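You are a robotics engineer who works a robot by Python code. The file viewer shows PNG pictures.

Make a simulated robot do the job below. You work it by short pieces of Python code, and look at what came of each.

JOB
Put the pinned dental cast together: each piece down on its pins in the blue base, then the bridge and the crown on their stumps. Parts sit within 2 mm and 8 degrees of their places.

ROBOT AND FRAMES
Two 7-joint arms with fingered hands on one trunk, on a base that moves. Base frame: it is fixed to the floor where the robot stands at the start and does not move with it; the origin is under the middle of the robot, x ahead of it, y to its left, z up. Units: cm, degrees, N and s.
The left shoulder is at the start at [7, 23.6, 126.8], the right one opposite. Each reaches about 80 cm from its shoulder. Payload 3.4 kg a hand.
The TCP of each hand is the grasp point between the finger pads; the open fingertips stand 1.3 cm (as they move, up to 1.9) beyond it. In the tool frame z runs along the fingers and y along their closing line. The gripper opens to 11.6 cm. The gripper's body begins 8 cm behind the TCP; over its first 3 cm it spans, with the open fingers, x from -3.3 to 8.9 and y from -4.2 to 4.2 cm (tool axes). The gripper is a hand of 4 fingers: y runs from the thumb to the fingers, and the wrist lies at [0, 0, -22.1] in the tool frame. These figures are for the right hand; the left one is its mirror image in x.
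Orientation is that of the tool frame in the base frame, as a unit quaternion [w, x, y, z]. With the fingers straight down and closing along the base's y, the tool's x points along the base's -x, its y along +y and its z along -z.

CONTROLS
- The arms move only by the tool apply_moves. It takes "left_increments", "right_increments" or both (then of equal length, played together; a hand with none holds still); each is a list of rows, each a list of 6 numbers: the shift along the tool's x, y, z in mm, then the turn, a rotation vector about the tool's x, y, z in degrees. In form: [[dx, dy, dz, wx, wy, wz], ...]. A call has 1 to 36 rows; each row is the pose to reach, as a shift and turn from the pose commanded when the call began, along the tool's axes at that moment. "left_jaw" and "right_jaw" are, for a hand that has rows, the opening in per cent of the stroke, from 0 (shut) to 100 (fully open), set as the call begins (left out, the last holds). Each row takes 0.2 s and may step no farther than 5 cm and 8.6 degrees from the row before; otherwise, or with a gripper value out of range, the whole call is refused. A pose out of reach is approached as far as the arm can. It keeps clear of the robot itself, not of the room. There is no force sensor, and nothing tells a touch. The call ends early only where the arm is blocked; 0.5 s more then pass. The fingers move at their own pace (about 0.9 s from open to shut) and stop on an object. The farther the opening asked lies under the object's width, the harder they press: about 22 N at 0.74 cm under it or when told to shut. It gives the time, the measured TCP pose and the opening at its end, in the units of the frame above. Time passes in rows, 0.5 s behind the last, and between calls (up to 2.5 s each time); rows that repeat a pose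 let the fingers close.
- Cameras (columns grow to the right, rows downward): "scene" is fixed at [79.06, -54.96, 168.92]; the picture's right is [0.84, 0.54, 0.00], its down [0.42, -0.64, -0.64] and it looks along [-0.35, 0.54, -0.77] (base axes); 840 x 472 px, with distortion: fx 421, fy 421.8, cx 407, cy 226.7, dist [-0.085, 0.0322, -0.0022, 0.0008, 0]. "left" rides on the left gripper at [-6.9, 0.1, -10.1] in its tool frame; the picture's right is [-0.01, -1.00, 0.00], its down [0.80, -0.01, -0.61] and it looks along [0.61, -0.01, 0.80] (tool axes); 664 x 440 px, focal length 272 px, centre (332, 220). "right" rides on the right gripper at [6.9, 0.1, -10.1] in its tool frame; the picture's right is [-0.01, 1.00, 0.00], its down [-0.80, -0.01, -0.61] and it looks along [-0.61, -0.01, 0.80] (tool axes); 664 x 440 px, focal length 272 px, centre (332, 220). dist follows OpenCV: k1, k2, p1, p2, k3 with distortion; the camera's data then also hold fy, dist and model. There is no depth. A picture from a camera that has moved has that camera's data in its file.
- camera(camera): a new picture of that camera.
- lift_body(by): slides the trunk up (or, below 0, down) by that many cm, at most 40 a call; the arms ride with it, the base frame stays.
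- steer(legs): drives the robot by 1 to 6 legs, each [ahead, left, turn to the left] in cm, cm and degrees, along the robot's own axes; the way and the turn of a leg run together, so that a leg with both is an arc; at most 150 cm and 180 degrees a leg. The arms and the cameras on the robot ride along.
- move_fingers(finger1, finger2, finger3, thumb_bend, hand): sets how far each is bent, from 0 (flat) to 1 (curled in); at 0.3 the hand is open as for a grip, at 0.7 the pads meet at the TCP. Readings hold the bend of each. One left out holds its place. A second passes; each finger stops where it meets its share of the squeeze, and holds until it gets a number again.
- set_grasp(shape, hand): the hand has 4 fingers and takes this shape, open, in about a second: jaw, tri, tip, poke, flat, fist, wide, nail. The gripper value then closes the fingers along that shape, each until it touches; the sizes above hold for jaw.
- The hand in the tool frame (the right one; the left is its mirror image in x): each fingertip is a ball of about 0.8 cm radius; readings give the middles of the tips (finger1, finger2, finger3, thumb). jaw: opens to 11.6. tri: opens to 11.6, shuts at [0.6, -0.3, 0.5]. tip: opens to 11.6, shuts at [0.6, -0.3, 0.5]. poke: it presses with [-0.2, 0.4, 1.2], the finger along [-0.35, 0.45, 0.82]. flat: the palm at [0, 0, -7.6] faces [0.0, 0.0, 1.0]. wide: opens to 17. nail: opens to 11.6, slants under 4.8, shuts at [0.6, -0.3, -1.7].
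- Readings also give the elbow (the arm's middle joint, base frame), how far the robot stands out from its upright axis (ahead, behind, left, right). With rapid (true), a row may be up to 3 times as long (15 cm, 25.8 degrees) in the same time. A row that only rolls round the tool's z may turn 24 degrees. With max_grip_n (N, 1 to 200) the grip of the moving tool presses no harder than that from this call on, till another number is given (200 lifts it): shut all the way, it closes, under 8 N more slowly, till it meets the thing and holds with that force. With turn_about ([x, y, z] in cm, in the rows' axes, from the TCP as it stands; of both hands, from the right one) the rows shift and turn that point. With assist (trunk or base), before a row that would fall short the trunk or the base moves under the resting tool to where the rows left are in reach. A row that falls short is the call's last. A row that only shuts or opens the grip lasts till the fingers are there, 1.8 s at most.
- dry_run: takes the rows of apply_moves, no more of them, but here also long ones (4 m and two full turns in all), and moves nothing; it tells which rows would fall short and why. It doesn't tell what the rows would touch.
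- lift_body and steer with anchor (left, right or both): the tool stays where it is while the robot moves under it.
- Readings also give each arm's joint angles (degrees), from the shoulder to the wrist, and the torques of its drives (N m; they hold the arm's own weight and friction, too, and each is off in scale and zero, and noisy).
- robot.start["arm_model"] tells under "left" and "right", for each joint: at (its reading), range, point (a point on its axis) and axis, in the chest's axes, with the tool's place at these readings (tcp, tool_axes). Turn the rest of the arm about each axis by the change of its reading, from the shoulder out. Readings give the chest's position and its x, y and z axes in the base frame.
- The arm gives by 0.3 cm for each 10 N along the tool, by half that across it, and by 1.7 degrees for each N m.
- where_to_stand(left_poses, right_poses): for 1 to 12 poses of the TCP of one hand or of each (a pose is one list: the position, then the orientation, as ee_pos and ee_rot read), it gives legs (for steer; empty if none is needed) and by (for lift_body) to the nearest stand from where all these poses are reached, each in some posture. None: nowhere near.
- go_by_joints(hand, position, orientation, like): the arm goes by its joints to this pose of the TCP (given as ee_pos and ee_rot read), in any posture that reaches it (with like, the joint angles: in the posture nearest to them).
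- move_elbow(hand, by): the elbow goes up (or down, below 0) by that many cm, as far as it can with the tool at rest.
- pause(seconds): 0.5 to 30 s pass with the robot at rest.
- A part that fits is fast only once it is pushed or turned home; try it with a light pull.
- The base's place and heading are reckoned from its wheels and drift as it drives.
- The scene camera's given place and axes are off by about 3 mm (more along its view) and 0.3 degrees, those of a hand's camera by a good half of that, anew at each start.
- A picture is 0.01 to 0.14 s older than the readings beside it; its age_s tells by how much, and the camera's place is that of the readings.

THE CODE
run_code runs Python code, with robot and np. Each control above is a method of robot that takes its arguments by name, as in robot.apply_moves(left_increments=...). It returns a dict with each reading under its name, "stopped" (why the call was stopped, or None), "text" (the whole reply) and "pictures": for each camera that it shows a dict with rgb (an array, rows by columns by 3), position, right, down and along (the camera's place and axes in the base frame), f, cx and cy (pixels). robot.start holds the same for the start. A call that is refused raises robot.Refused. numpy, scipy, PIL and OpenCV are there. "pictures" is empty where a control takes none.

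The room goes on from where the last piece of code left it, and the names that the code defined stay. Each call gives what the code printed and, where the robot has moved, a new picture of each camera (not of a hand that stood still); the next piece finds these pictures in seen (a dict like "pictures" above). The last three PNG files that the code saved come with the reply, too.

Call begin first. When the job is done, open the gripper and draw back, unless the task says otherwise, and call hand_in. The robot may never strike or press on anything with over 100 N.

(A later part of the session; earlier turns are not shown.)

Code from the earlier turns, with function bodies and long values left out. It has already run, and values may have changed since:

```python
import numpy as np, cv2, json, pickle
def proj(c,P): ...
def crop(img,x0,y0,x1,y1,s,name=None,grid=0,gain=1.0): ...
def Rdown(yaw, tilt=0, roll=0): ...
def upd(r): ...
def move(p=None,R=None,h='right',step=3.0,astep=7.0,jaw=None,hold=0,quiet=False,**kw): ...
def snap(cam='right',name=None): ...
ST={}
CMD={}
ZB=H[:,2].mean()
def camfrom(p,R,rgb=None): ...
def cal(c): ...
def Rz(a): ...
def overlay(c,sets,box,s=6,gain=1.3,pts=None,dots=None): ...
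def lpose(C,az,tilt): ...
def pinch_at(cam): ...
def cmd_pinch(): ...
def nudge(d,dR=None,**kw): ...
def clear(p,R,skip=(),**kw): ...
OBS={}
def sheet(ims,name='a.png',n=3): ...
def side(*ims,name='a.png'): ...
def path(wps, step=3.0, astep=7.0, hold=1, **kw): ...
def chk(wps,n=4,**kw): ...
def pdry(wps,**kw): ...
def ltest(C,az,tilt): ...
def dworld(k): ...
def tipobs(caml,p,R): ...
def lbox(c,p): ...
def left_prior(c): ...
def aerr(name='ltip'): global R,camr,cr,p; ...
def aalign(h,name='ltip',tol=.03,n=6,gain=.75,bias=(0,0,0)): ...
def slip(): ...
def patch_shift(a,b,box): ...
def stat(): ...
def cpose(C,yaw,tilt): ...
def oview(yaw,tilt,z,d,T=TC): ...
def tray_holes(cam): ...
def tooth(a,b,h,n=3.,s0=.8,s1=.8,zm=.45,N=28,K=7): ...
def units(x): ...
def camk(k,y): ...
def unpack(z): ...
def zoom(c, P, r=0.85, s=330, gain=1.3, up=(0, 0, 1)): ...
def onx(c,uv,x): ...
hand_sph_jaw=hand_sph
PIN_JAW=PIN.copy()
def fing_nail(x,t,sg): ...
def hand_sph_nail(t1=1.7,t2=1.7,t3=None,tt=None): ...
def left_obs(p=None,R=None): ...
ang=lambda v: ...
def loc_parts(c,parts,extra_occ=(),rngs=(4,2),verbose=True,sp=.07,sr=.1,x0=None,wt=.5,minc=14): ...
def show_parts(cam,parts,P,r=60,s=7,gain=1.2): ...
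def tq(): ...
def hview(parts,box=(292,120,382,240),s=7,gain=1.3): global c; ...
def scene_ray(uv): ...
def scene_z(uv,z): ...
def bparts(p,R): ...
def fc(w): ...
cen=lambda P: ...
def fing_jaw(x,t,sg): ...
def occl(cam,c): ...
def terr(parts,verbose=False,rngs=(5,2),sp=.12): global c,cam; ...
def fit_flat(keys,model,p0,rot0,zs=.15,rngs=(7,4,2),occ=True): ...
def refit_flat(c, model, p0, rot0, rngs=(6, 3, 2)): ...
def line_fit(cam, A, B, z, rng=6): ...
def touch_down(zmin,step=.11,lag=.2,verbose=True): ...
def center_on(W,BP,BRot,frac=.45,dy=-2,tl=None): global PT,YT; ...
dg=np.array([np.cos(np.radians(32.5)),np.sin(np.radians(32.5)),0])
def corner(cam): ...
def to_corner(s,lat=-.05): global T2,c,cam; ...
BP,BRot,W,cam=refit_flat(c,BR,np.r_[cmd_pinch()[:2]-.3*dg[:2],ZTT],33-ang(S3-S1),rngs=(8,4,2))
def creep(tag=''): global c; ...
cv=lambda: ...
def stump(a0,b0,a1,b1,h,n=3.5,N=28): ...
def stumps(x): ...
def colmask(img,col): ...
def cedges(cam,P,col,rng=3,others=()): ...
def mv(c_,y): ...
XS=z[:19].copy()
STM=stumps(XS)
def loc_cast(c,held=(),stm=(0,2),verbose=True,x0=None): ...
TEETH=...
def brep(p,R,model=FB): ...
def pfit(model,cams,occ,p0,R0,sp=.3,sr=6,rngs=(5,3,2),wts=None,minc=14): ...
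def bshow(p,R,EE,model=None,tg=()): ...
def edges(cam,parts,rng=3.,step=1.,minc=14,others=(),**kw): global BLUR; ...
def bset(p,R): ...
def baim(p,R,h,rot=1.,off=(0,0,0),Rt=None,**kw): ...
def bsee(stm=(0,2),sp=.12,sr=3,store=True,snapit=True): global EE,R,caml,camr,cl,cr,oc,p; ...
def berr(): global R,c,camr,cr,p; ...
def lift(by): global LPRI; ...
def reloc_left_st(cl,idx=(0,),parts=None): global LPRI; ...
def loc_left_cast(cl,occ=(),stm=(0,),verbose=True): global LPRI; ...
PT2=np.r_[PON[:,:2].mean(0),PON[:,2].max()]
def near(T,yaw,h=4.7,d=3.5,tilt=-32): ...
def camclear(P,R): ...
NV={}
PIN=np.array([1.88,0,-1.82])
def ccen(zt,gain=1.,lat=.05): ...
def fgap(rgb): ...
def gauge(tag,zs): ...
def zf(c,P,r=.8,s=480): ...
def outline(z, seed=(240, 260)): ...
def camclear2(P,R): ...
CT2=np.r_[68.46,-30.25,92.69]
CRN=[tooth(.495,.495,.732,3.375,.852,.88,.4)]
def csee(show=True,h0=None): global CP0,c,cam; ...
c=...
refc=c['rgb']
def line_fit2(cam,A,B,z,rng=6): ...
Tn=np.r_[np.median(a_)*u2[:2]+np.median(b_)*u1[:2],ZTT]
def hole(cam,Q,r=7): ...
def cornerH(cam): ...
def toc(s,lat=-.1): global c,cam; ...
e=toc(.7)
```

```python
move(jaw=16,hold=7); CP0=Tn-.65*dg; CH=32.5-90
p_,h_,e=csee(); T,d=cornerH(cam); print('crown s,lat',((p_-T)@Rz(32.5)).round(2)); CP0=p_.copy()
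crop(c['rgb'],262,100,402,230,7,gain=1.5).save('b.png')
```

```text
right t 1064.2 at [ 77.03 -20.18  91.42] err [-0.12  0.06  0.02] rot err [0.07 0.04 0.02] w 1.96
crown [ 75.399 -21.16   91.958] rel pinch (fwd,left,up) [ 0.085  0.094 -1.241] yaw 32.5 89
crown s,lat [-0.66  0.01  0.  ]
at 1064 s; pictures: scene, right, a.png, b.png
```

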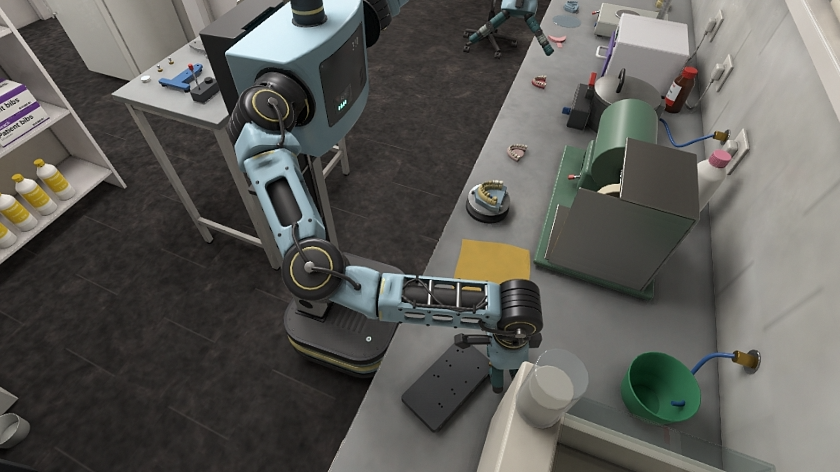

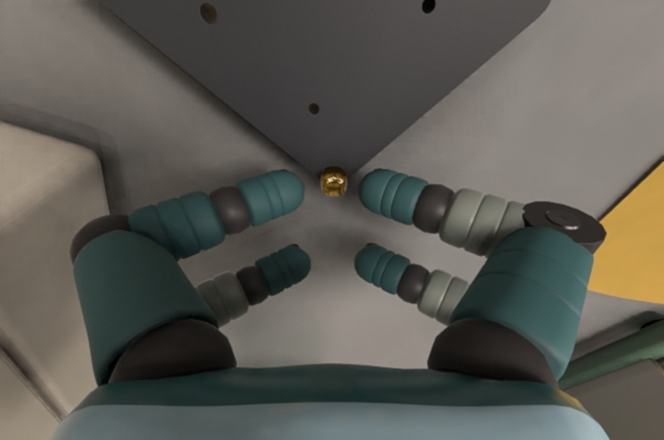

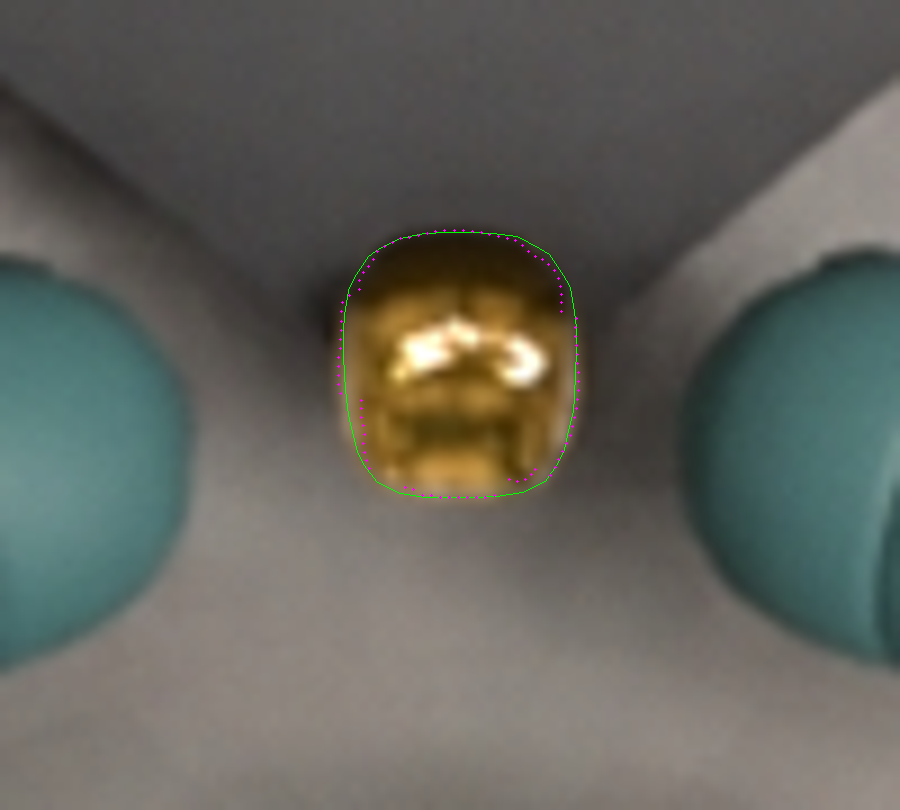

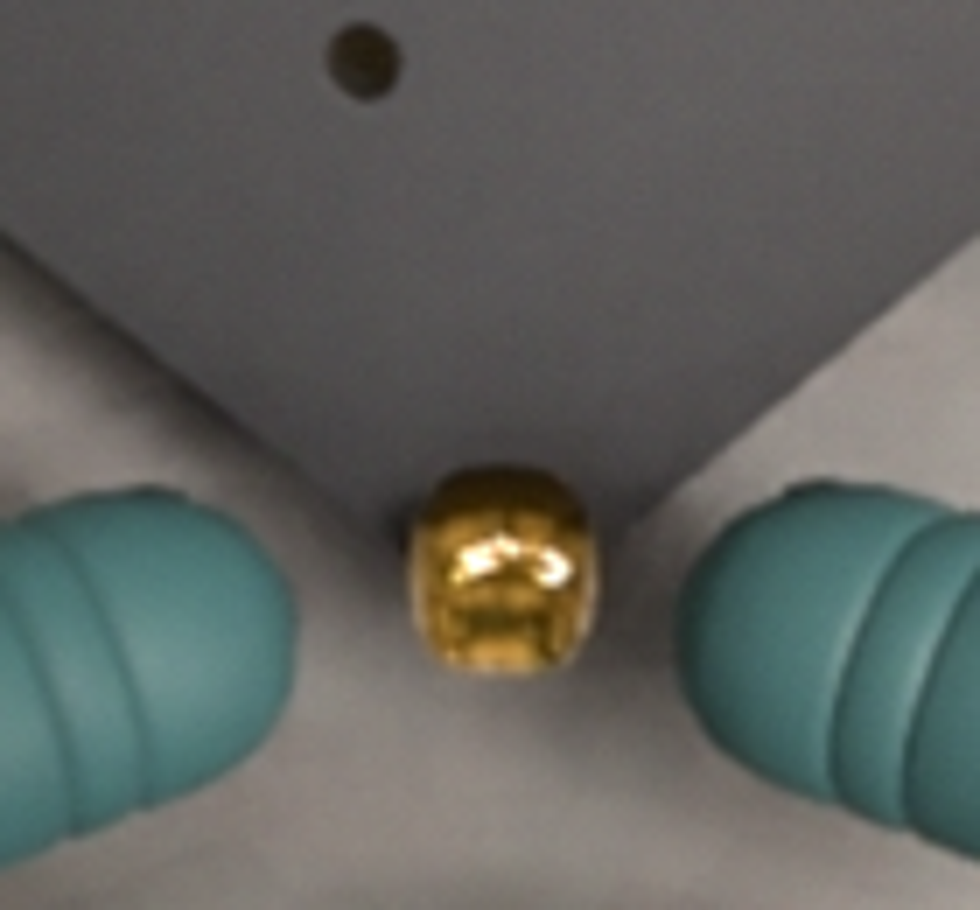

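```python
nudge([0,0,.06],step=.1,hold=1,quiet=True)
move(jaw=0,hold=7,max_grip_n=4,quiet=True); refc=snap('right')['rgb']; e0=toc(.7)
nudge(Rz(32.5)@[.16,0,0],step=.08,hold=4,quiet=True); e1=toc(.7); print((e1-e0)@Rz(32.5))
move(jaw=16,hold=7,quiet=True); CP0=CP0+.14*dg
p_,h_,e=csee(); T,d=cornerH(cam); print('crown s,lat',((p_-T)@Rz(32.5)).round(2)); CP0=p_.copy()
```

```text
e(fwd,left,up) [-0.    0.02  1.28] [[0.08, -0.08]] slip [0. 0.]
e(fwd,left,up) [0.09 0.01 1.32] [[-0.08, -0.03]] slip [-0.3 -0.1]
[ 0.09  -0.004  0.04 ]
crown [ 75.376 -21.044  91.958] rel pinch (fwd,left,up) [ 0.018  0.15  -1.251] yaw 32.5 90
crown s,lat [-0.58  0.06  0.  ]
at 1071 s; pictures: scene, a.png
```

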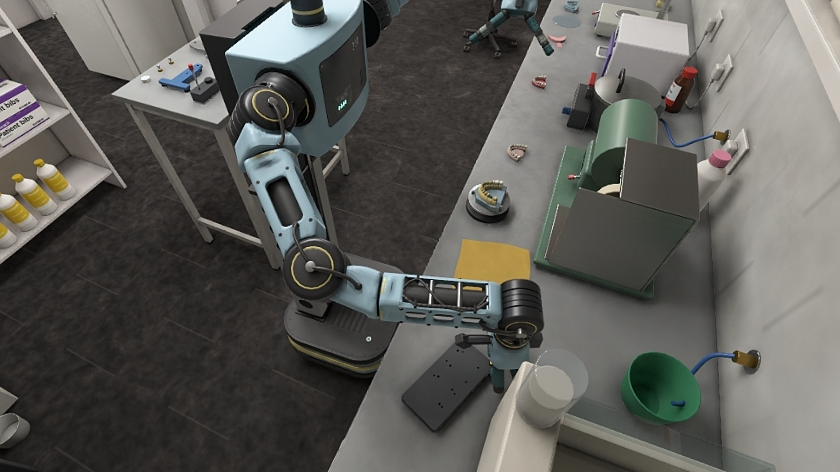

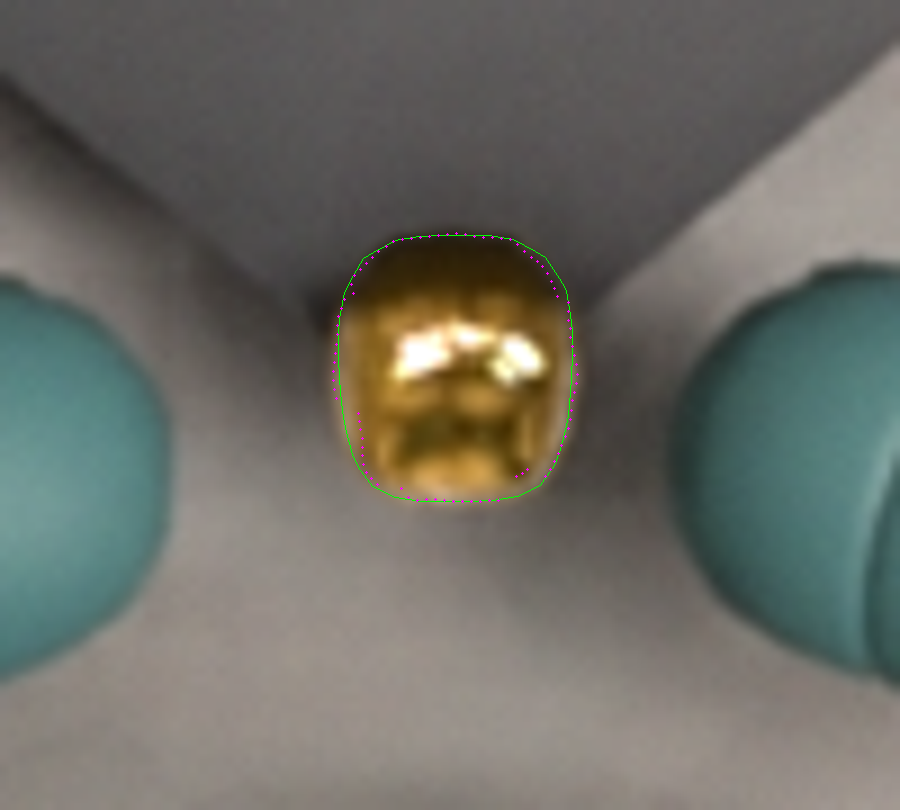

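```python
move(jaw=0,hold=7,max_grip_n=4,quiet=True); refc=snap('right')['rgb']; e0=toc(.7)
nudge(Rz(32.5)@[.06,-.06,0],step=.08,hold=4,quiet=True); e1=toc(.7); print((e1-e0)@Rz(32.5))
move(jaw=16,hold=7,quiet=True); CP0=CP0+.05*dg
p_,h_,e=csee(); T,d=cornerH(cam); print('crown s,lat',((p_-T)@Rz(32.5)).round(2)); CP0=p_.copy()
```

```text
e(fwd,left,up) [ 0.08 -0.01  1.29] [[0.01, 0.02]] slip [ 0. -0.]
e(fwd,left,up) [ 0.14 -0.03  1.3 ] [[0.01, 0.03]] slip [-0.3 -0.2]
[ 0.064 -0.019  0.019]
crown [ 75.474 -21.126  91.958] rel pinch (fwd,left,up) [ 0.017  0.086 -1.236] yaw 32.5 91
crown s,lat [-0.52 -0.07  0.  ]
at 1078 s; pictures: scene, a.png
```

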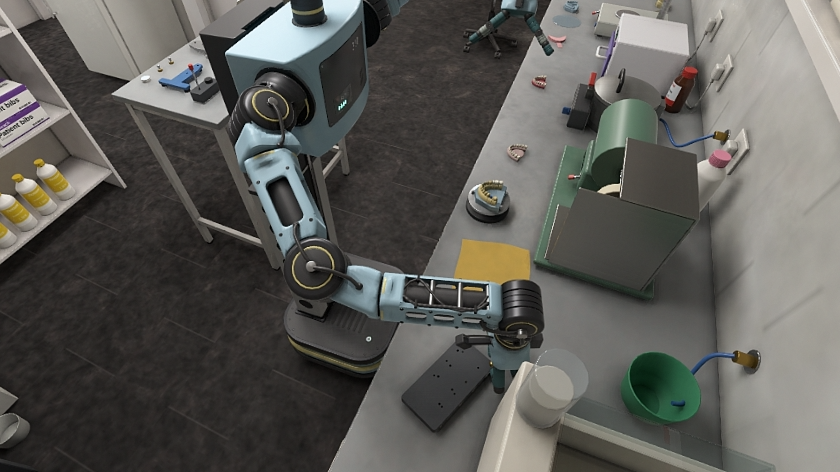

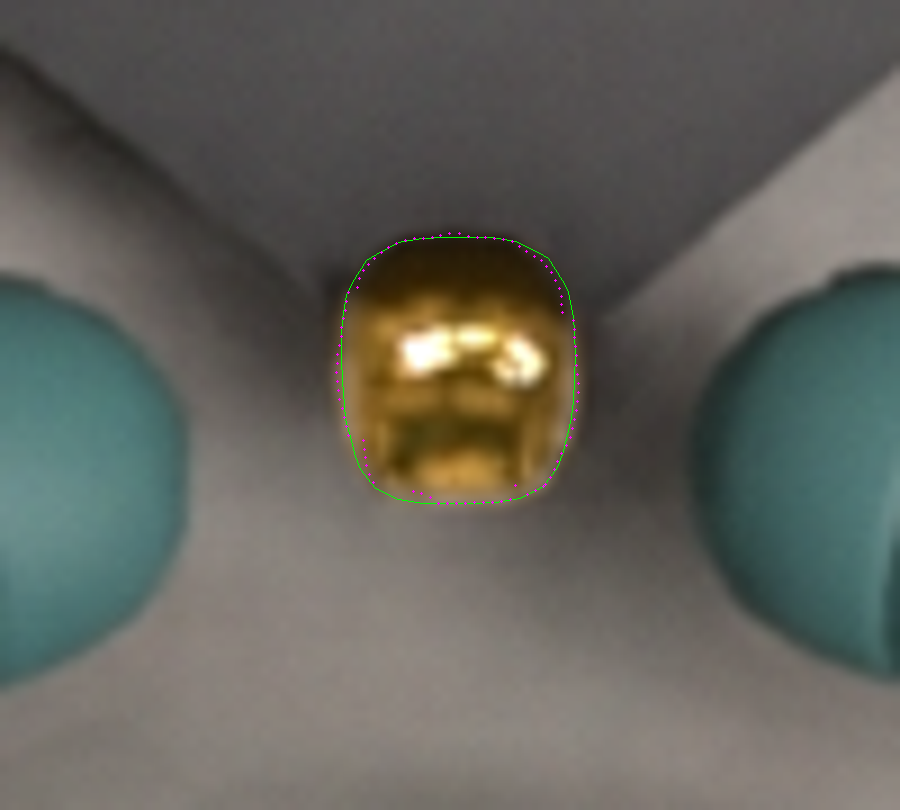

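```python
nudge([0,0,2.5],step=.5,hold=1,quiet=True)
OBS['crown']=CRN[0]@Rz(CH).T+CP0
SP=np.r_[XS[10:12],ZB+1.326]; ST2=SP+[0.5,0,.74]; print(SP)
cur=(cmd_pinch(),CMD['right'][1])
W=[(np.array([72,-16,100.]),Rdown(30,-10)),(np.array([64,3,104.]),Rdown(10,-35)),near(ST2,-5,7,6.5,-48),near(ST2,-5,3.4,6.5,-48)]
chk([cur]+W,n=3); print([camclear2(*w) for w in W]); pdry(W,step=2.5)
W2=[near(ST2,-5,7,4.5,-35),near(ST2,40,7,5,-35),near(ST2,85,7,5,-35),near(ST2,85,6.2,4.5,-33),near(ST2,85,5,6,-48),near(ST2,85,3.3,6,-48)]
chk(W[-1:]+W2,n=3); print([camclear2(*w) for w in W2])
```

```text
[57.89  13.765 96.494]
[ 73.9 -18.6  97.8] {}
[ 72. -16. 100.] {}
[ 68.   -6.5 102. ] {}
[ 64.   3. 104.] {}
[ 62.7   8.2 103.2] {}
[ 61.4  13.4 102.4] {}
[ 61.4  13.4 100.6] {}
[61.4 13.4 98.8] {'R2': 1.99, 'arch': 2.23}
[{}, {}, {}, {'arch': 2.5}]
20 every row is in reach | right fingertips at the last pose, as now bent (base frame): [[61.4, 15.2, 98.8], [64.0, 14.8, 101.5], [63.7, 11.4, 101.5], [61.1, 11.6, 98.8]]
[62.1 13.3 99.6] {}
[ 62.7  13.3 100.3] {}
[ 62.1  14.7 100.3] {}
[ 61.4  16.2 100.3] {}
[ 60.1  16.9 100.3] {}
[ 58.8  17.6 100.3] {'arch': 2.29, 'bridge': 2.21}
[58.8 17.8 99.8] {'L3': 2.09, 'L2': 2.36, 'L1': 2.12, 'arch': 1.77, 'bridge': 1.65}
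[58.9 18.  99.2] {'L3': 1.54, 'L2': 1.78, 'L1': 1.56, 'arch': 1.26, 'bridge': 1.1}
[58.8 17.6 99.8] {'L3': 2.17, 'L2': 2.44, 'L1': 2.18, 'arch': 1.82, 'bridge': 1.73}
[ 58.8  17.3 100.4] {'arch': 2.41, 'bridge': 2.38}
[58.8 17.3 99.6] {'L3': 2.13, 'L2': 2.3, 'L1': 2.04, 'arch': 1.63, 'bridge': 1.64}
[58.8 17.3 98.7] {'L3': 1.55, 'L2': 1.54, 'L1': 1.29, 'arch': 0.87, 'bridge': 1.01}
[{}, {}, {}, {}, {}, {}]
at 1079 s; pictures: scene, right
```

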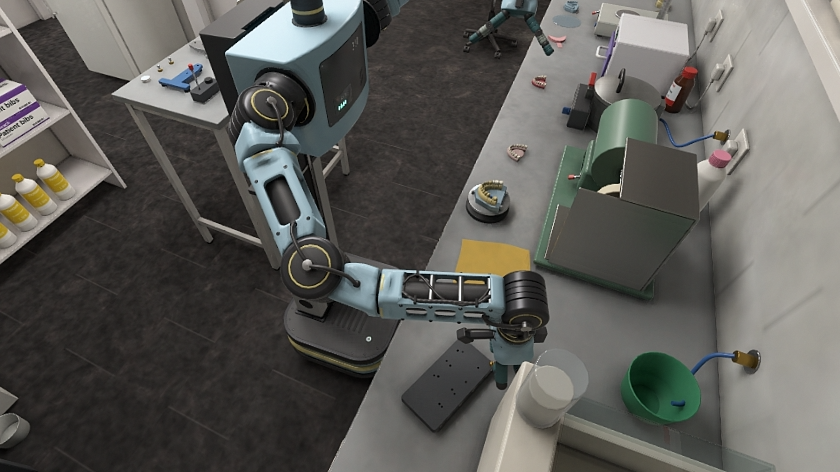

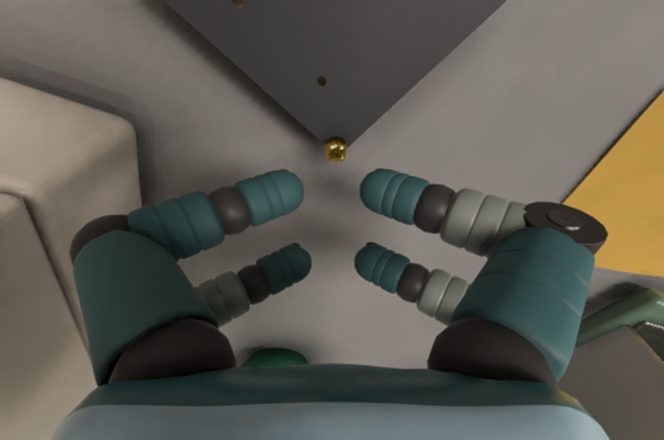

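```python
path(W[:3],step=2.5,astep=5); path(W[3:],step=.7,hold=3); NV['r-5n']=snap('right')
path([near(ST2,-5,6.,4.4,-33)],step=.8,astep=3,hold=3); NV['r-5']=snap('right')
sheet([zoom(cal(NV[k]),ST2-[0,0,.35],r=1.6,s=750,gain=1.0) for k in('r-5n','r-5')],'a.png',2)
def near2(T,az,h,d,yaw,tilt): a=np.radians(az); return cpose((T[0]-d*np.cos(a),T[1]-d*np.sin(a),T[2]+h),yaw,tilt)
cur=(cmd_pinch(),CMD['right'][1])
W2=[near(ST2,-5,8,5,-35),near(ST2,35,8,5,-35),near2(ST2,85,7.5,5.3,70,-33),near2(ST2,85,5.5,6,65,-50),near2(ST2,85,3.6,6,65,-54)]
chk([cur]+W2,n=3); pdry(W2,step=2); print([proj(camfrom(w[0]-w[1]@PIN,w[1]),ST2).round() for w in W2])
```

```text
t 1084.3 err [-0.13  0.02 -0.2 ] w 1.94 [53.1, 8.5, -72.6, 102.2, 4.5, -108.9, -4.8]
t 1086.1 err [-0.12  0.06 -0.06] w 1.94 [50.9, 9.2, -75.8, 99.5, 2.9, -104.8, -1.8]
t 1088.1 err [0.04 0.02 0.07] w 1.94 [51.3, 8.3, -65.5, 94.0, 17.0, -103.5, -9.2]
[ 62.5  13.3 100.2] {}
[ 62.2  13.3 101.3] {}
[ 61.9  14.6 101.3] {}
[ 61.6  15.9 101.3] {}
[ 61.3  16.3 100.9] {}
[ 61.   16.6 100.5] {}
[ 61.5  16.5 100.9] {}
[ 62.   16.4 101.3] {}
[ 62.   16.5 100.6] {}
[ 62.   16.5 100. ] {}
18 every row is in reach | right fingertips at the last pose, as now bent (base frame): [[60.3, 17.2, 100.0], [61.4, 19.3, 103.0], [64.5, 17.8, 103.0], [63.6, 15.7, 100.0]]
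[array([[332.,  -8.]]), array([[332.,  -8.]]), array([[383.,  25.]]), array([[427., -19.]]), array([[433.,  41.]])]
at 1088 s; pictures: scene, right, a.png
```

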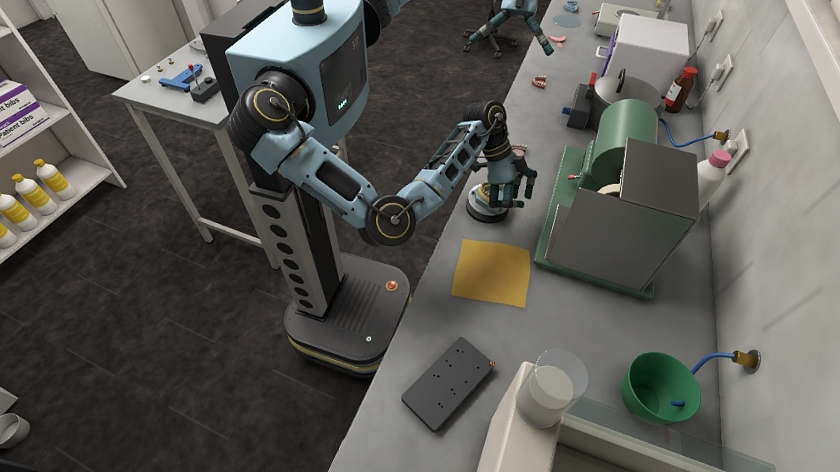

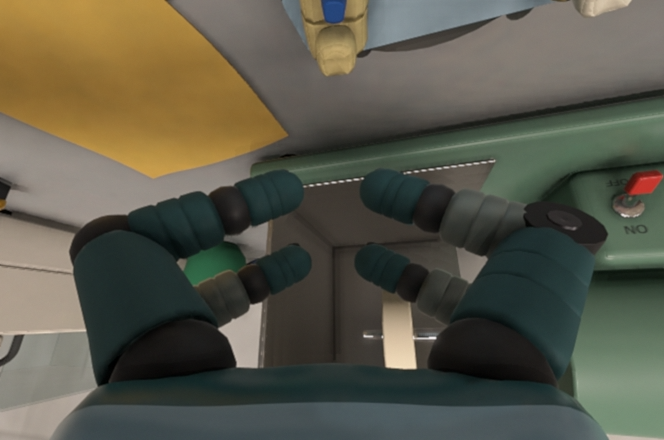

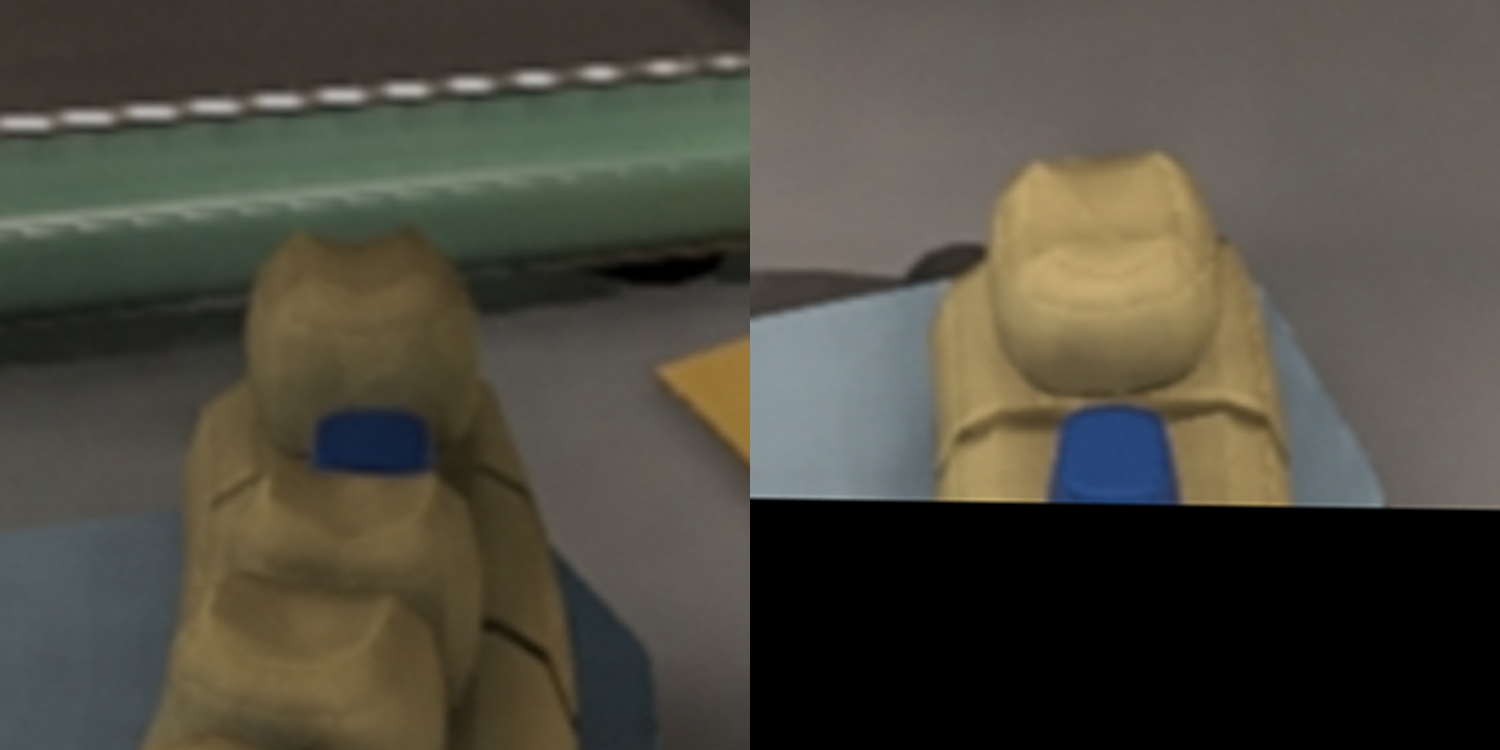

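```python
path(W2[:1],step=1); print(ST['right_elbow'])
r=robot.move_elbow(hand='right',by=8); upd(r); print(ST['right_elbow'],ST['right_joint angles'])
path(W2[1:2],step=1.5,astep=5); path([near2(ST2,85,7.5,6.3,72,-33)],step=1.5,astep=5,hold=3); NV['r85']=snap('right'); print(ST['right_elbow'])
path([near2(ST2,85,5.5,6.5,65,-50)],step=1,astep=4); path([near2(ST2,85,3.6,6.3,65,-52)],step=.6,hold=3); NV['r85n']=snap('right'); print(ST['right_elbow'])
sheet([zoom(cal(NV[k]),SP+[0,0,.35],r=1.8,s=750,gain=1.1) for k in('r85n','r85')],'a.png',2)
```

```text
t 1089.2 err [-0.07  0.18 -0.12] w 1.94 [52.8, 7.7, -65.4, 96.4, 16.3, -106.8, -9.1]
[48.47, -14.99, 110.72]
[52.22, -16.51, 118.64] [73.0, 12.8, -85.6, 96.5, 38.6, -98.4, 7.8]
t 1092.5 err [-0.13 -0.09 -0.12] w 1.94 [74.7, 21.9, -87.2, 103.3, 44.4, -73.4, -25.7]
t 1094.7 err [ 0.09 -0.07 -0.12] w 1.94 [77.0, 28.1, -88.6, 100.8, 68.1, -55.7, -72.4]
[52.79, -23.81, 120.69]
t 1096.3 err [ 0.   -0.01 -0.07] w 1.94 [69.1, 35.6, -85.8, 108.9, 46.8, -43.0, -57.3]
t 1097.6 err [-0.02 -0.06  0.04] w 1.94 [65.8, 35.8, -85.9, 108.2, 41.8, -39.4, -55.9]
[50.52, -27.48, 116.71]
at 1098 s; pictures: scene, right, a.png
```

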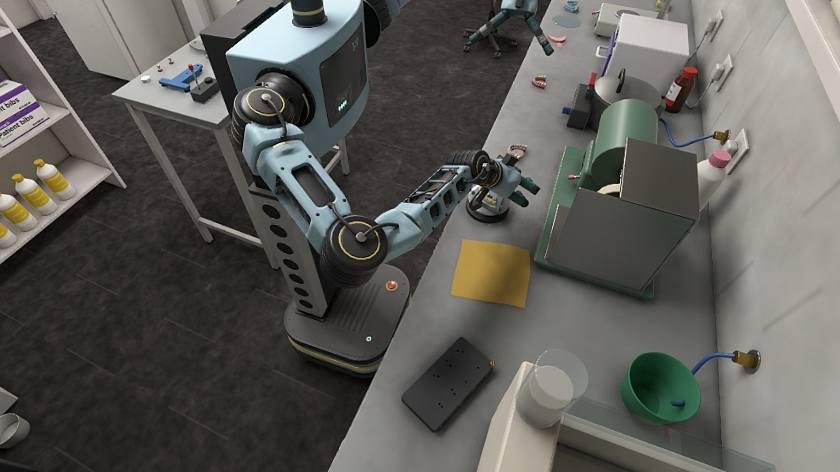

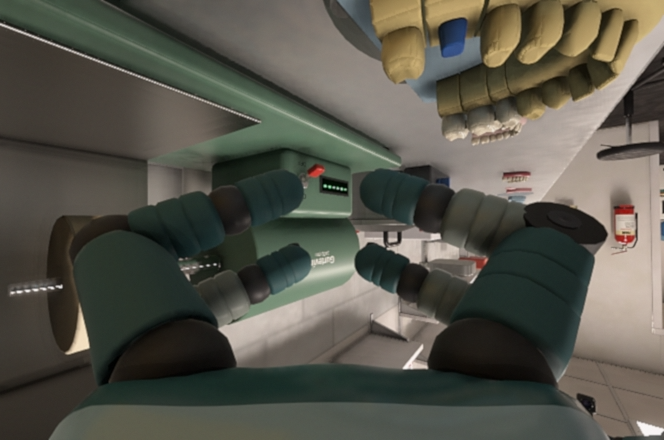

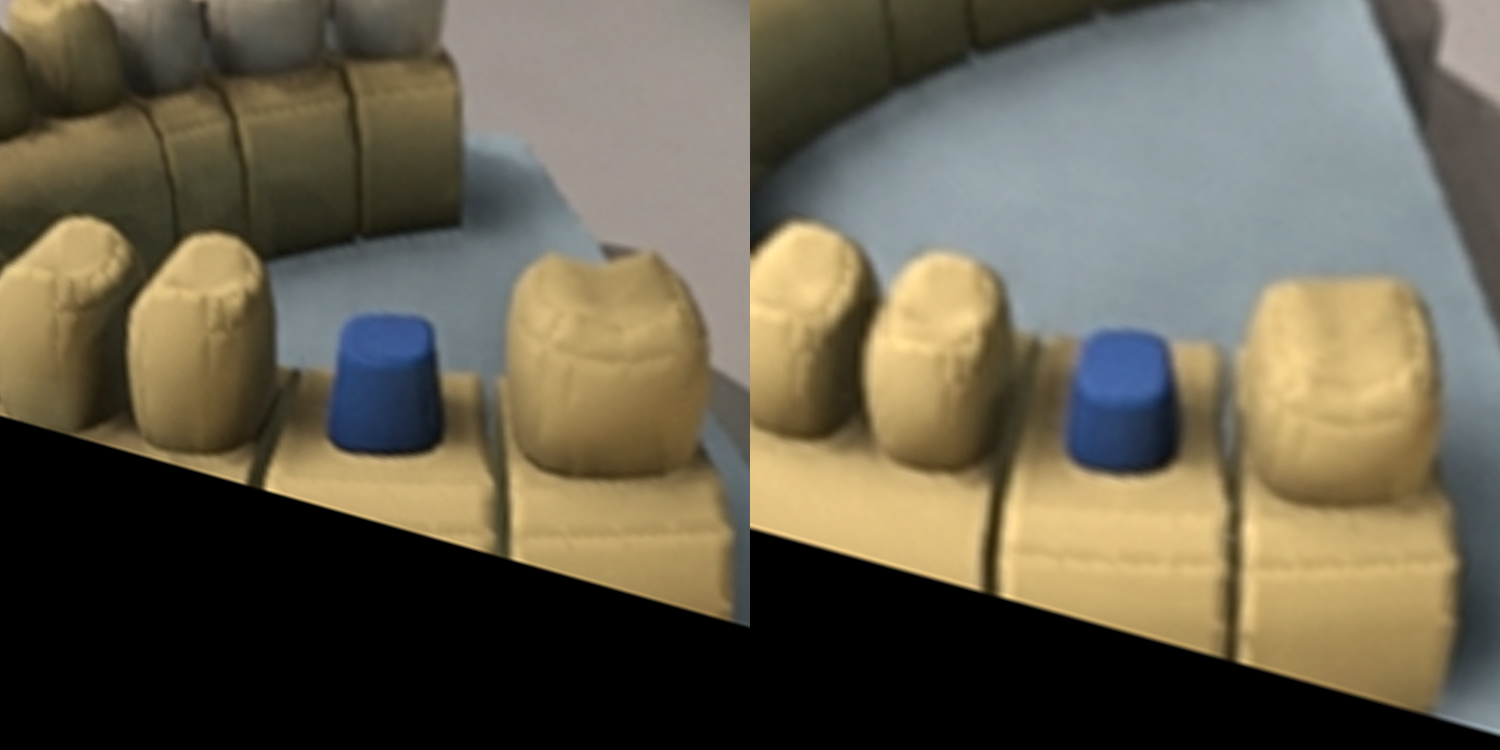

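```python
R2C=np.array([58.94,13.76,96.49+.38])
ims=[zoom(cal(NV['c63n']),CT2-[0,0,.35],r=.8,s=480,gain=1.8),zoom(cal(NV['r-5n']),R2C,r=.8,s=480,gain=1.8),zoom(cal(NV['p22']),PT2-[0,0,.35],r=.8,s=480,gain=1.),
     zoom(cal(NV['c-27n']),CT2-[0,0,.35],r=.8,s=480,gain=1.8),zoom(cal(NV['r85n']),R2C,r=.8,s=480,gain=1.1),zoom(cal(NV['p-68lo']),PT2-[0,0,.35],r=.8,s=480,gain=1.3)]
sheet(ims,'a.png',3)
ims=[]
for k in('r85n','r85','r-5n'):
    cm=cal(NV[k]); u=proj(cm,SP+[0,0,.3])[0].astype(int); ims.append(overlay(cm,[STM[2],TEETH[1],TEETH[2]],(u[0]-75,u[1]-40,u[0]+75,u[1]+60),5,gain=1.1))
side(*ims[:2],name='b.png')
```

```text
at 1098 s; pictures: a.png, b.png
```

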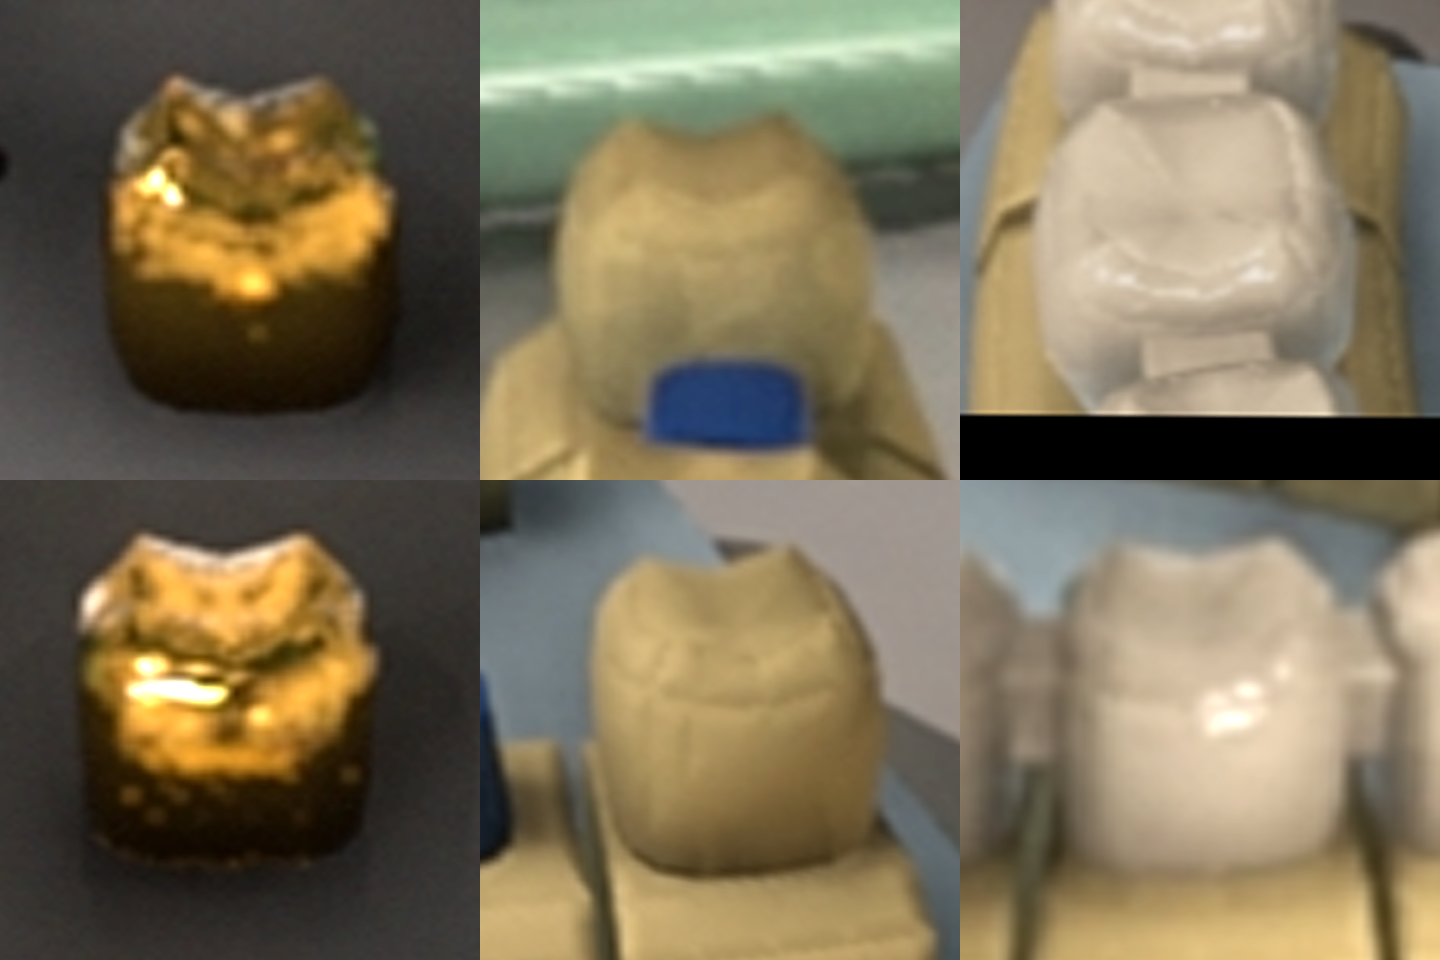

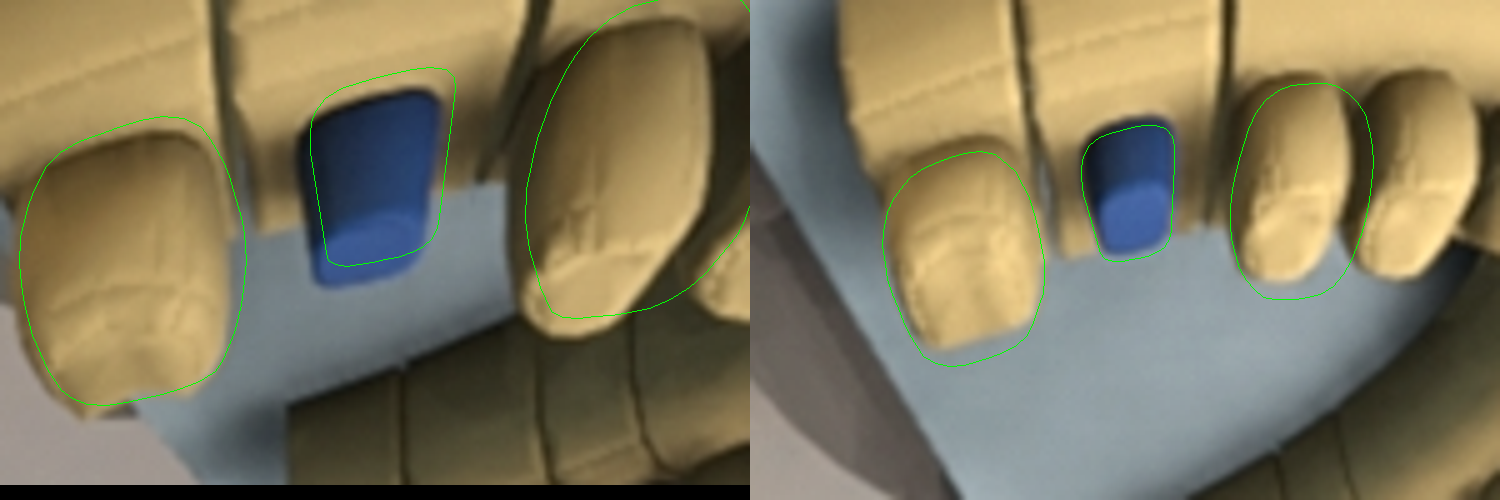

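```python
path([near2(ST2,85,8,6.5,65,-45)],step=1.2,astep=4); path([(np.array([66,0,106.]),Rdown(35,-15))],step=2.5,astep=5)
move(jaw=30,max_grip_n=200,quiet=True); upd(robot.set_grasp(shape='jaw',hand='right')); move(jaw=17,hold=6)
hand_sph=hand_sph_jaw; PIN=PIN_JAW.copy(); FING=fing_jaw
save_left=OBS['left']
for dz in(.66,3):
    Rr=Rdown(-5,-15); pr=SP+[0,0,dz]-Rr@PIN; print(dz,clear(pr,Rr,t1=1.3,t2=.8),clear(pr,Rr,t1=1.8,t2=1.8))
    for az,D,z,tl in((-50,14,102,62),(-50,16,102,62),(-45,15,101,66),(-55,14,101,66),(-60,13,101,66),(-40,17,101,66)):
        a=np.radians(az); C=(round(SP[0]-D*np.cos(a),1),round(SP[1]-D*np.sin(a),1),z); ltest(C,az,tl)
```

```text
t 1098.8 err [-0.11 -0.1  -0.14] w 1.94 [73.3, 34.2, -85.4, 108.4, 54.2, -48.6, -59.7]
t 1101.2 err [-0.14 -0.09 -0.01] w 1.94 [84.3, 43.3, -83.7, 103.2, 77.2, -81.3, -51.2]
right t 1105.8 at [ 67.71   1.2  104.73] err [-0.16 -0.11  0.  ] rot err [ 0.08  0.09 -0.13] w 1.88
0.66 {'stand': 2.47, 'base': 0.9, 'L2': 2.37, 'L1': 2.23, 'R2': 0.27, 'R1': 0.2, 'arch': 0.22, 'bridge': 1.99} {'stand': 2.47, 'base': 0.9, 'L3': 2.19, 'L2': 2.05, 'L1': 1.99, 'R2': 0.66, 'R1': 0.57, 'arch': 0.65, 'bridge': 1.72}
(np.float64(48.9), np.float64(24.5), 102) -50 62 [ 56.8  15.3 103.4] right hand -1.8 {'base': np.float64(7.3), 'stand': np.float64(8.4), 'lathe': np.float64(8.9), 'L1': np.float64(7.6), 'L3': np.float64(6.5)} zmin 100.1
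(np.float64(47.6), np.float64(26.0), 102) -50 62 [ 55.5  16.8 103.4] right hand -1.2 {'base': np.float64(7.3), 'stand': np.float64(8.6), 'lathe': np.float64(9.9), 'L1': np.float64(8.0), 'L3': np.float64(6.8)} zmin 100.1
(np.float64(47.3), np.float64(24.4), 101) -45 66 [ 55.9  16.  103.2] right hand -1.6 {'base': np.float64(6.8), 'stand': np.float64(8.2), 'lathe': np.float64(10.1), 'L1': np.float64(7.3), 'L3': np.float64(6.3)} zmin 99.1
(np.float64(49.9), np.float64(25.2), 101) -55 66 [ 56.9  15.4 103.2] right hand -1.9 {'base': np.float64(7.2), 'stand': np.float64(7.9), 'lathe': np.float64(8.1), 'L1': np.float64(7.5), 'L3': np.float64(6.4)} zmin 99.1
(np.float64(51.4), np.float64(25.0), 101) -60 66 [ 57.5  14.6 103.2] right hand -1.8 {'base': np.float64(7.3), 'stand': np.float64(7.3), 'lathe': np.float64(7.2), 'L1': np.float64(7.1), 'L3': np.float64(6.5)} zmin 99.1
(np.float64(44.9), np.float64(24.7), 101) -40 66 [ 54.2  17.  103.2] right hand -0.3 {'base': np.float64(7.4), 'stand': np.float64(8.4), 'lathe': np.float64(12.1), 'L1': np.float64(7.6), 'L3': np.float64(6.7)} zmin 99.1
3 {'R2': 1.5, 'R1': 1.74, 'arch': 1.35} {'R2': 1.81, 'R1': 2.09, 'arch': 1.72}
(np.float64(48.9), np.float64(24.5), 102) -50 62 [ 56.8  15.3 103.4] right hand -1.8 {'base': np.float64(7.3), 'stand': np.float64(8.4), 'lathe': np.float64(8.9), 'L1': np.float64(7.6), 'L3': np.float64(6.5)} zmin 100.1
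(np.float64(47.6), np.float64(26.0), 102) -50 62 [ 55.5  16.8 103.4] right hand -0.7 {'base': np.float64(7.3), 'stand': np.float64(8.6), 'lathe': np.float64(9.9), 'L1': np.float64(8.0), 'L3': np.float64(6.8)} zmin 100.1
(np.float64(47.3), np.float64(24.4), 101) -45 66 [ 55.9  16.  103.2] right hand -0.9 {'base': np.float64(6.8), 'stand': np.float64(8.2), 'lathe': np.float64(10.1), 'L1': np.float64(7.3), 'L3': np.float64(6.3)} zmin 99.1
(np.float64(49.9), np.float64(25.2), 101) -55 66 [ 56.9  15.4 103.2] right hand -1.3 {'base': np.float64(7.2), 'stand': np.float64(7.9), 'lathe': np.float64(8.1), 'L1': np.float64(7.5), 'L3': np.float64(6.4)} zmin 99.1
(np.float64(51.4), np.float64(25.0), 101) -60 66 [ 57.5  14.6 103.2] right hand -1.5 {'base': np.float64(7.3), 'stand': np.float64(7.3), 'lathe': np.float64(7.2), 'L1': np.float64(7.1), 'L3': np.float64(6.5)} zmin 99.1
(np.float64(44.9), np.float64(24.7), 101) -40 66 [ 54.2  17.  103.2] right hand 0.5 {'base': np.float64(7.4), 'stand': np.float64(8.4), 'lathe': np.float64(12.1), 'L1': np.float64(7.6), 'L3': np.float64(6.7)} zmin 99.1
at 1106 s; pictures: scene, right
```

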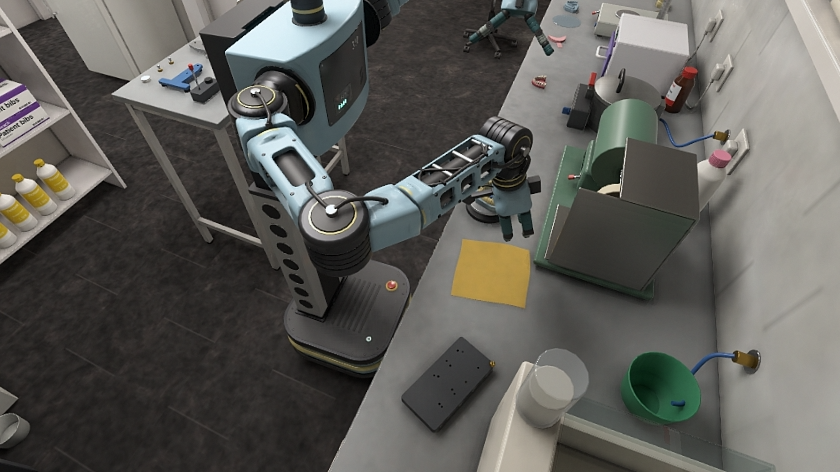

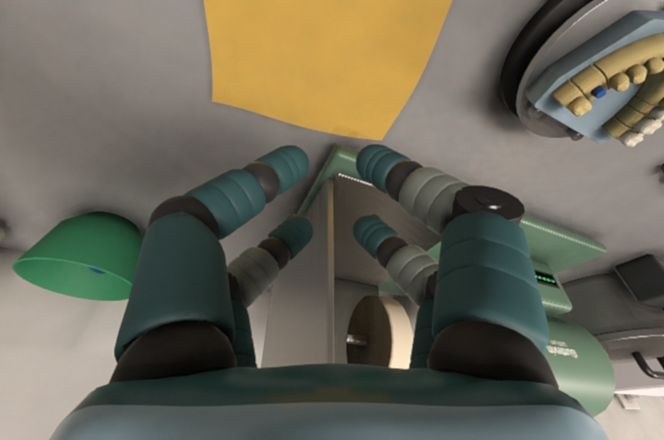

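```python
from scipy.spatial import cKDTree
SL=hand_sph_jaw(t1=9.2,t2=9.2); SL[:,0]*=-1
Rr=Rdown(-5,-15); SRs=[]
for dz in(.5,2,4):
    S_=hand_sph_jaw(t1=1.9,t2=1.9); S_=np.vstack([S_,[[0,0,-14,3.6],[0,0,-18,4.2],[0,0,-22,4.5],[-4.2,0,-10.5,2]]]); SRs.append(np.c_[S_[:,:3]@Rr.T+SP+[0,0,dz]-Rr@PIN,S_[:,3]])
SRs=np.vstack(SRs); SL2=np.vstack([SL,[[0,0,-14,3.6],[0,0,-18,4.2],[0,0,-22,4.5],[4.2,0,-10.5,2]]])
KT=cKDTree(np.vstack([OBS[k] for k in('base','stand','lathe','arch','bridge','L1','L2','L3')]))
res=[]
for az in(-58,-50,-42):
  for D in(12,13,14,15,16,17,18):
    for z in(99.5,100.5,101.5,103):
      for dy in(-30,-20,-10,0,10,20,30):
        for tl in(30,38,46,54,62):
            a=np.radians(az); C=np.array([SP[0]-D*np.cos(a),SP[1]-D*np.sin(a),z]); pl,Rl=lpose(C,az+dy,tl); Q=SL2[:,:3]@Rl.T+pl
            d1=(np.linalg.norm(Q[:,None]-SRs[None,:,:3],axis=2)-SL2[:,3:4]-SRs[None,:,3]).min(); d2=min((KT.query(Q)[0]-SL2[:,3]).min(),(Q[:,2]-SL2[:,3]).min()-90)
            t_=(SP+[0,0,.7]-C)@Rl; x,y,w_=t_@[0,-1,0],t_@[.8,0,-.61],t_@[.61,0,.8]; u,v=332+272*x/w_,220+272*y/w_
            if d1>1.8 and d2>2 and 170<u<500 and v<320: res.append((round(np.linalg.norm(C-SP)/ (np.linalg.norm(t_)/w_),1),az,D,z,dy,tl,round(d1,1),round(d2,1),int(u),int(v)))
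for az in(-58,-50,-42): print(*sorted(r_ for r_ in res if r_[1]==az)[:6],sep='\n')
```

```text
(np.float64(17.3), -58, 18, 99.5, 20, 46, np.float64(2.0), np.float64(2.0), 234, 214)
(np.float64(17.9), -58, 18, 99.5, -10, 38, np.float64(1.9), np.float64(2.3), 379, 254)
(np.float64(17.9), -58, 18, 99.5, 10, 38, np.float64(2.4), np.float64(3.1), 284, 254)
(np.float64(18.1), -58, 18, 99.5, -10, 46, np.float64(1.9), np.float64(2.6), 379, 216)
(np.float64(18.2), -58, 18, 99.5, 0, 38, np.float64(2.3), np.float64(4.3), 332, 255)
(np.float64(18.2), -58, 18, 100.5, -10, 38, np.float64(1.9), np.float64(2.8), 378, 239)
(np.float64(16.9), -50, 18, 103, -10, 62, np.float64(2.0), np.float64(6.2), 383, 78)
(np.float64(17.1), -50, 18, 101.5, -10, 62, np.float64(2.0), np.float64(5.0), 382, 104)
(np.float64(17.2), -50, 18, 100.5, -10, 62, np.float64(2.0), np.float64(4.3), 381, 121)
(np.float64(17.3), -50, 18, 99.5, -10, 62, np.float64(2.0), np.float64(3.6), 381, 138)
(np.float64(17.4), -50, 18, 99.5, 10, 30, np.float64(1.8), np.float64(2.6), 282, 294)
(np.float64(17.9), -50, 18, 100.5, 10, 30, np.float64(1.9), np.float64(3.4), 284, 278)
(np.float64(16.9), -42, 18, 103, -10, 62, np.float64(2.3), np.float64(6.1), 383, 78)
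(np.float64(17.1), -42, 18, 101.5, -10, 62, np.float64(2.3), np.float64(4.9), 382, 104)
(np.float64(17.2), -42, 18, 100.5, -10, 62, np.float64(2.2), np.float64(4.1), 381, 121)
(np.float64(17.3), -42, 18, 99.5, -10, 62, np.float64(2.3), np.float64(3.5), 381, 138)
(np.float64(17.9), -42, 18, 99.5, -10, 54, np.float64(1.9), np.float64(2.9), 379, 178)
at 1106 s; pictures: none, as the robot has not moved
```

```python
pa,Ra=lpose((42,35,110),-62,48); pb,Rb=lpose((44.9,26.8,101.5),-55,62); print(pa,pb)
for pl,Rl in((pa,Ra),(pb,Rb)):
    Q=SL2[:,:3]@Rl.T+pl; print((np.linalg.norm(Q[:,None]-SRs[None,:,:3],axis=2)-SL2[:,3:4]-SRs[None,:,3]).min().round(1),(KT.query(Q)[0]-SL2[:,3]).min().round(1))
move(pa,Ra,h='left',step=2,astep=4); move(pb,Rb,h='left',step=1.2,astep=3,hold=3); left_obs(); save_left=OBS['left']; print(ST['left_elbow'])
cl=snap('left'); print({k:(v if k!='rgb' else 0) for k,v in cl.items() if k in('position','right','down','along')})
```

```text
[ 47.78   24.343 108.369] [ 51.955  16.899 102.851]
8.4 14.4
2.6 5.1
left t 1108.4 at [ 47.52  24.08 108.36] err [-0.26 -0.26 -0.01] rot err [-0.09  0.01  0.03] w 17.06
left t 1110.9 at [ 51.88  16.69 102.75] err [-0.07 -0.21 -0.1 ] rot err [-0.06 -0.05  0.26] w 17.06
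[20.86, 53.04, 124.14]
{'position': array([ 44.65,  26.5 , 101.4 ]), 'right': array([ 0.816,  0.578, -0.008]), 'down': array([-0.088,  0.138,  0.987]), 'along': array([ 0.571, -0.804,  0.163])}
at 1111 s; pictures: scene, left
```

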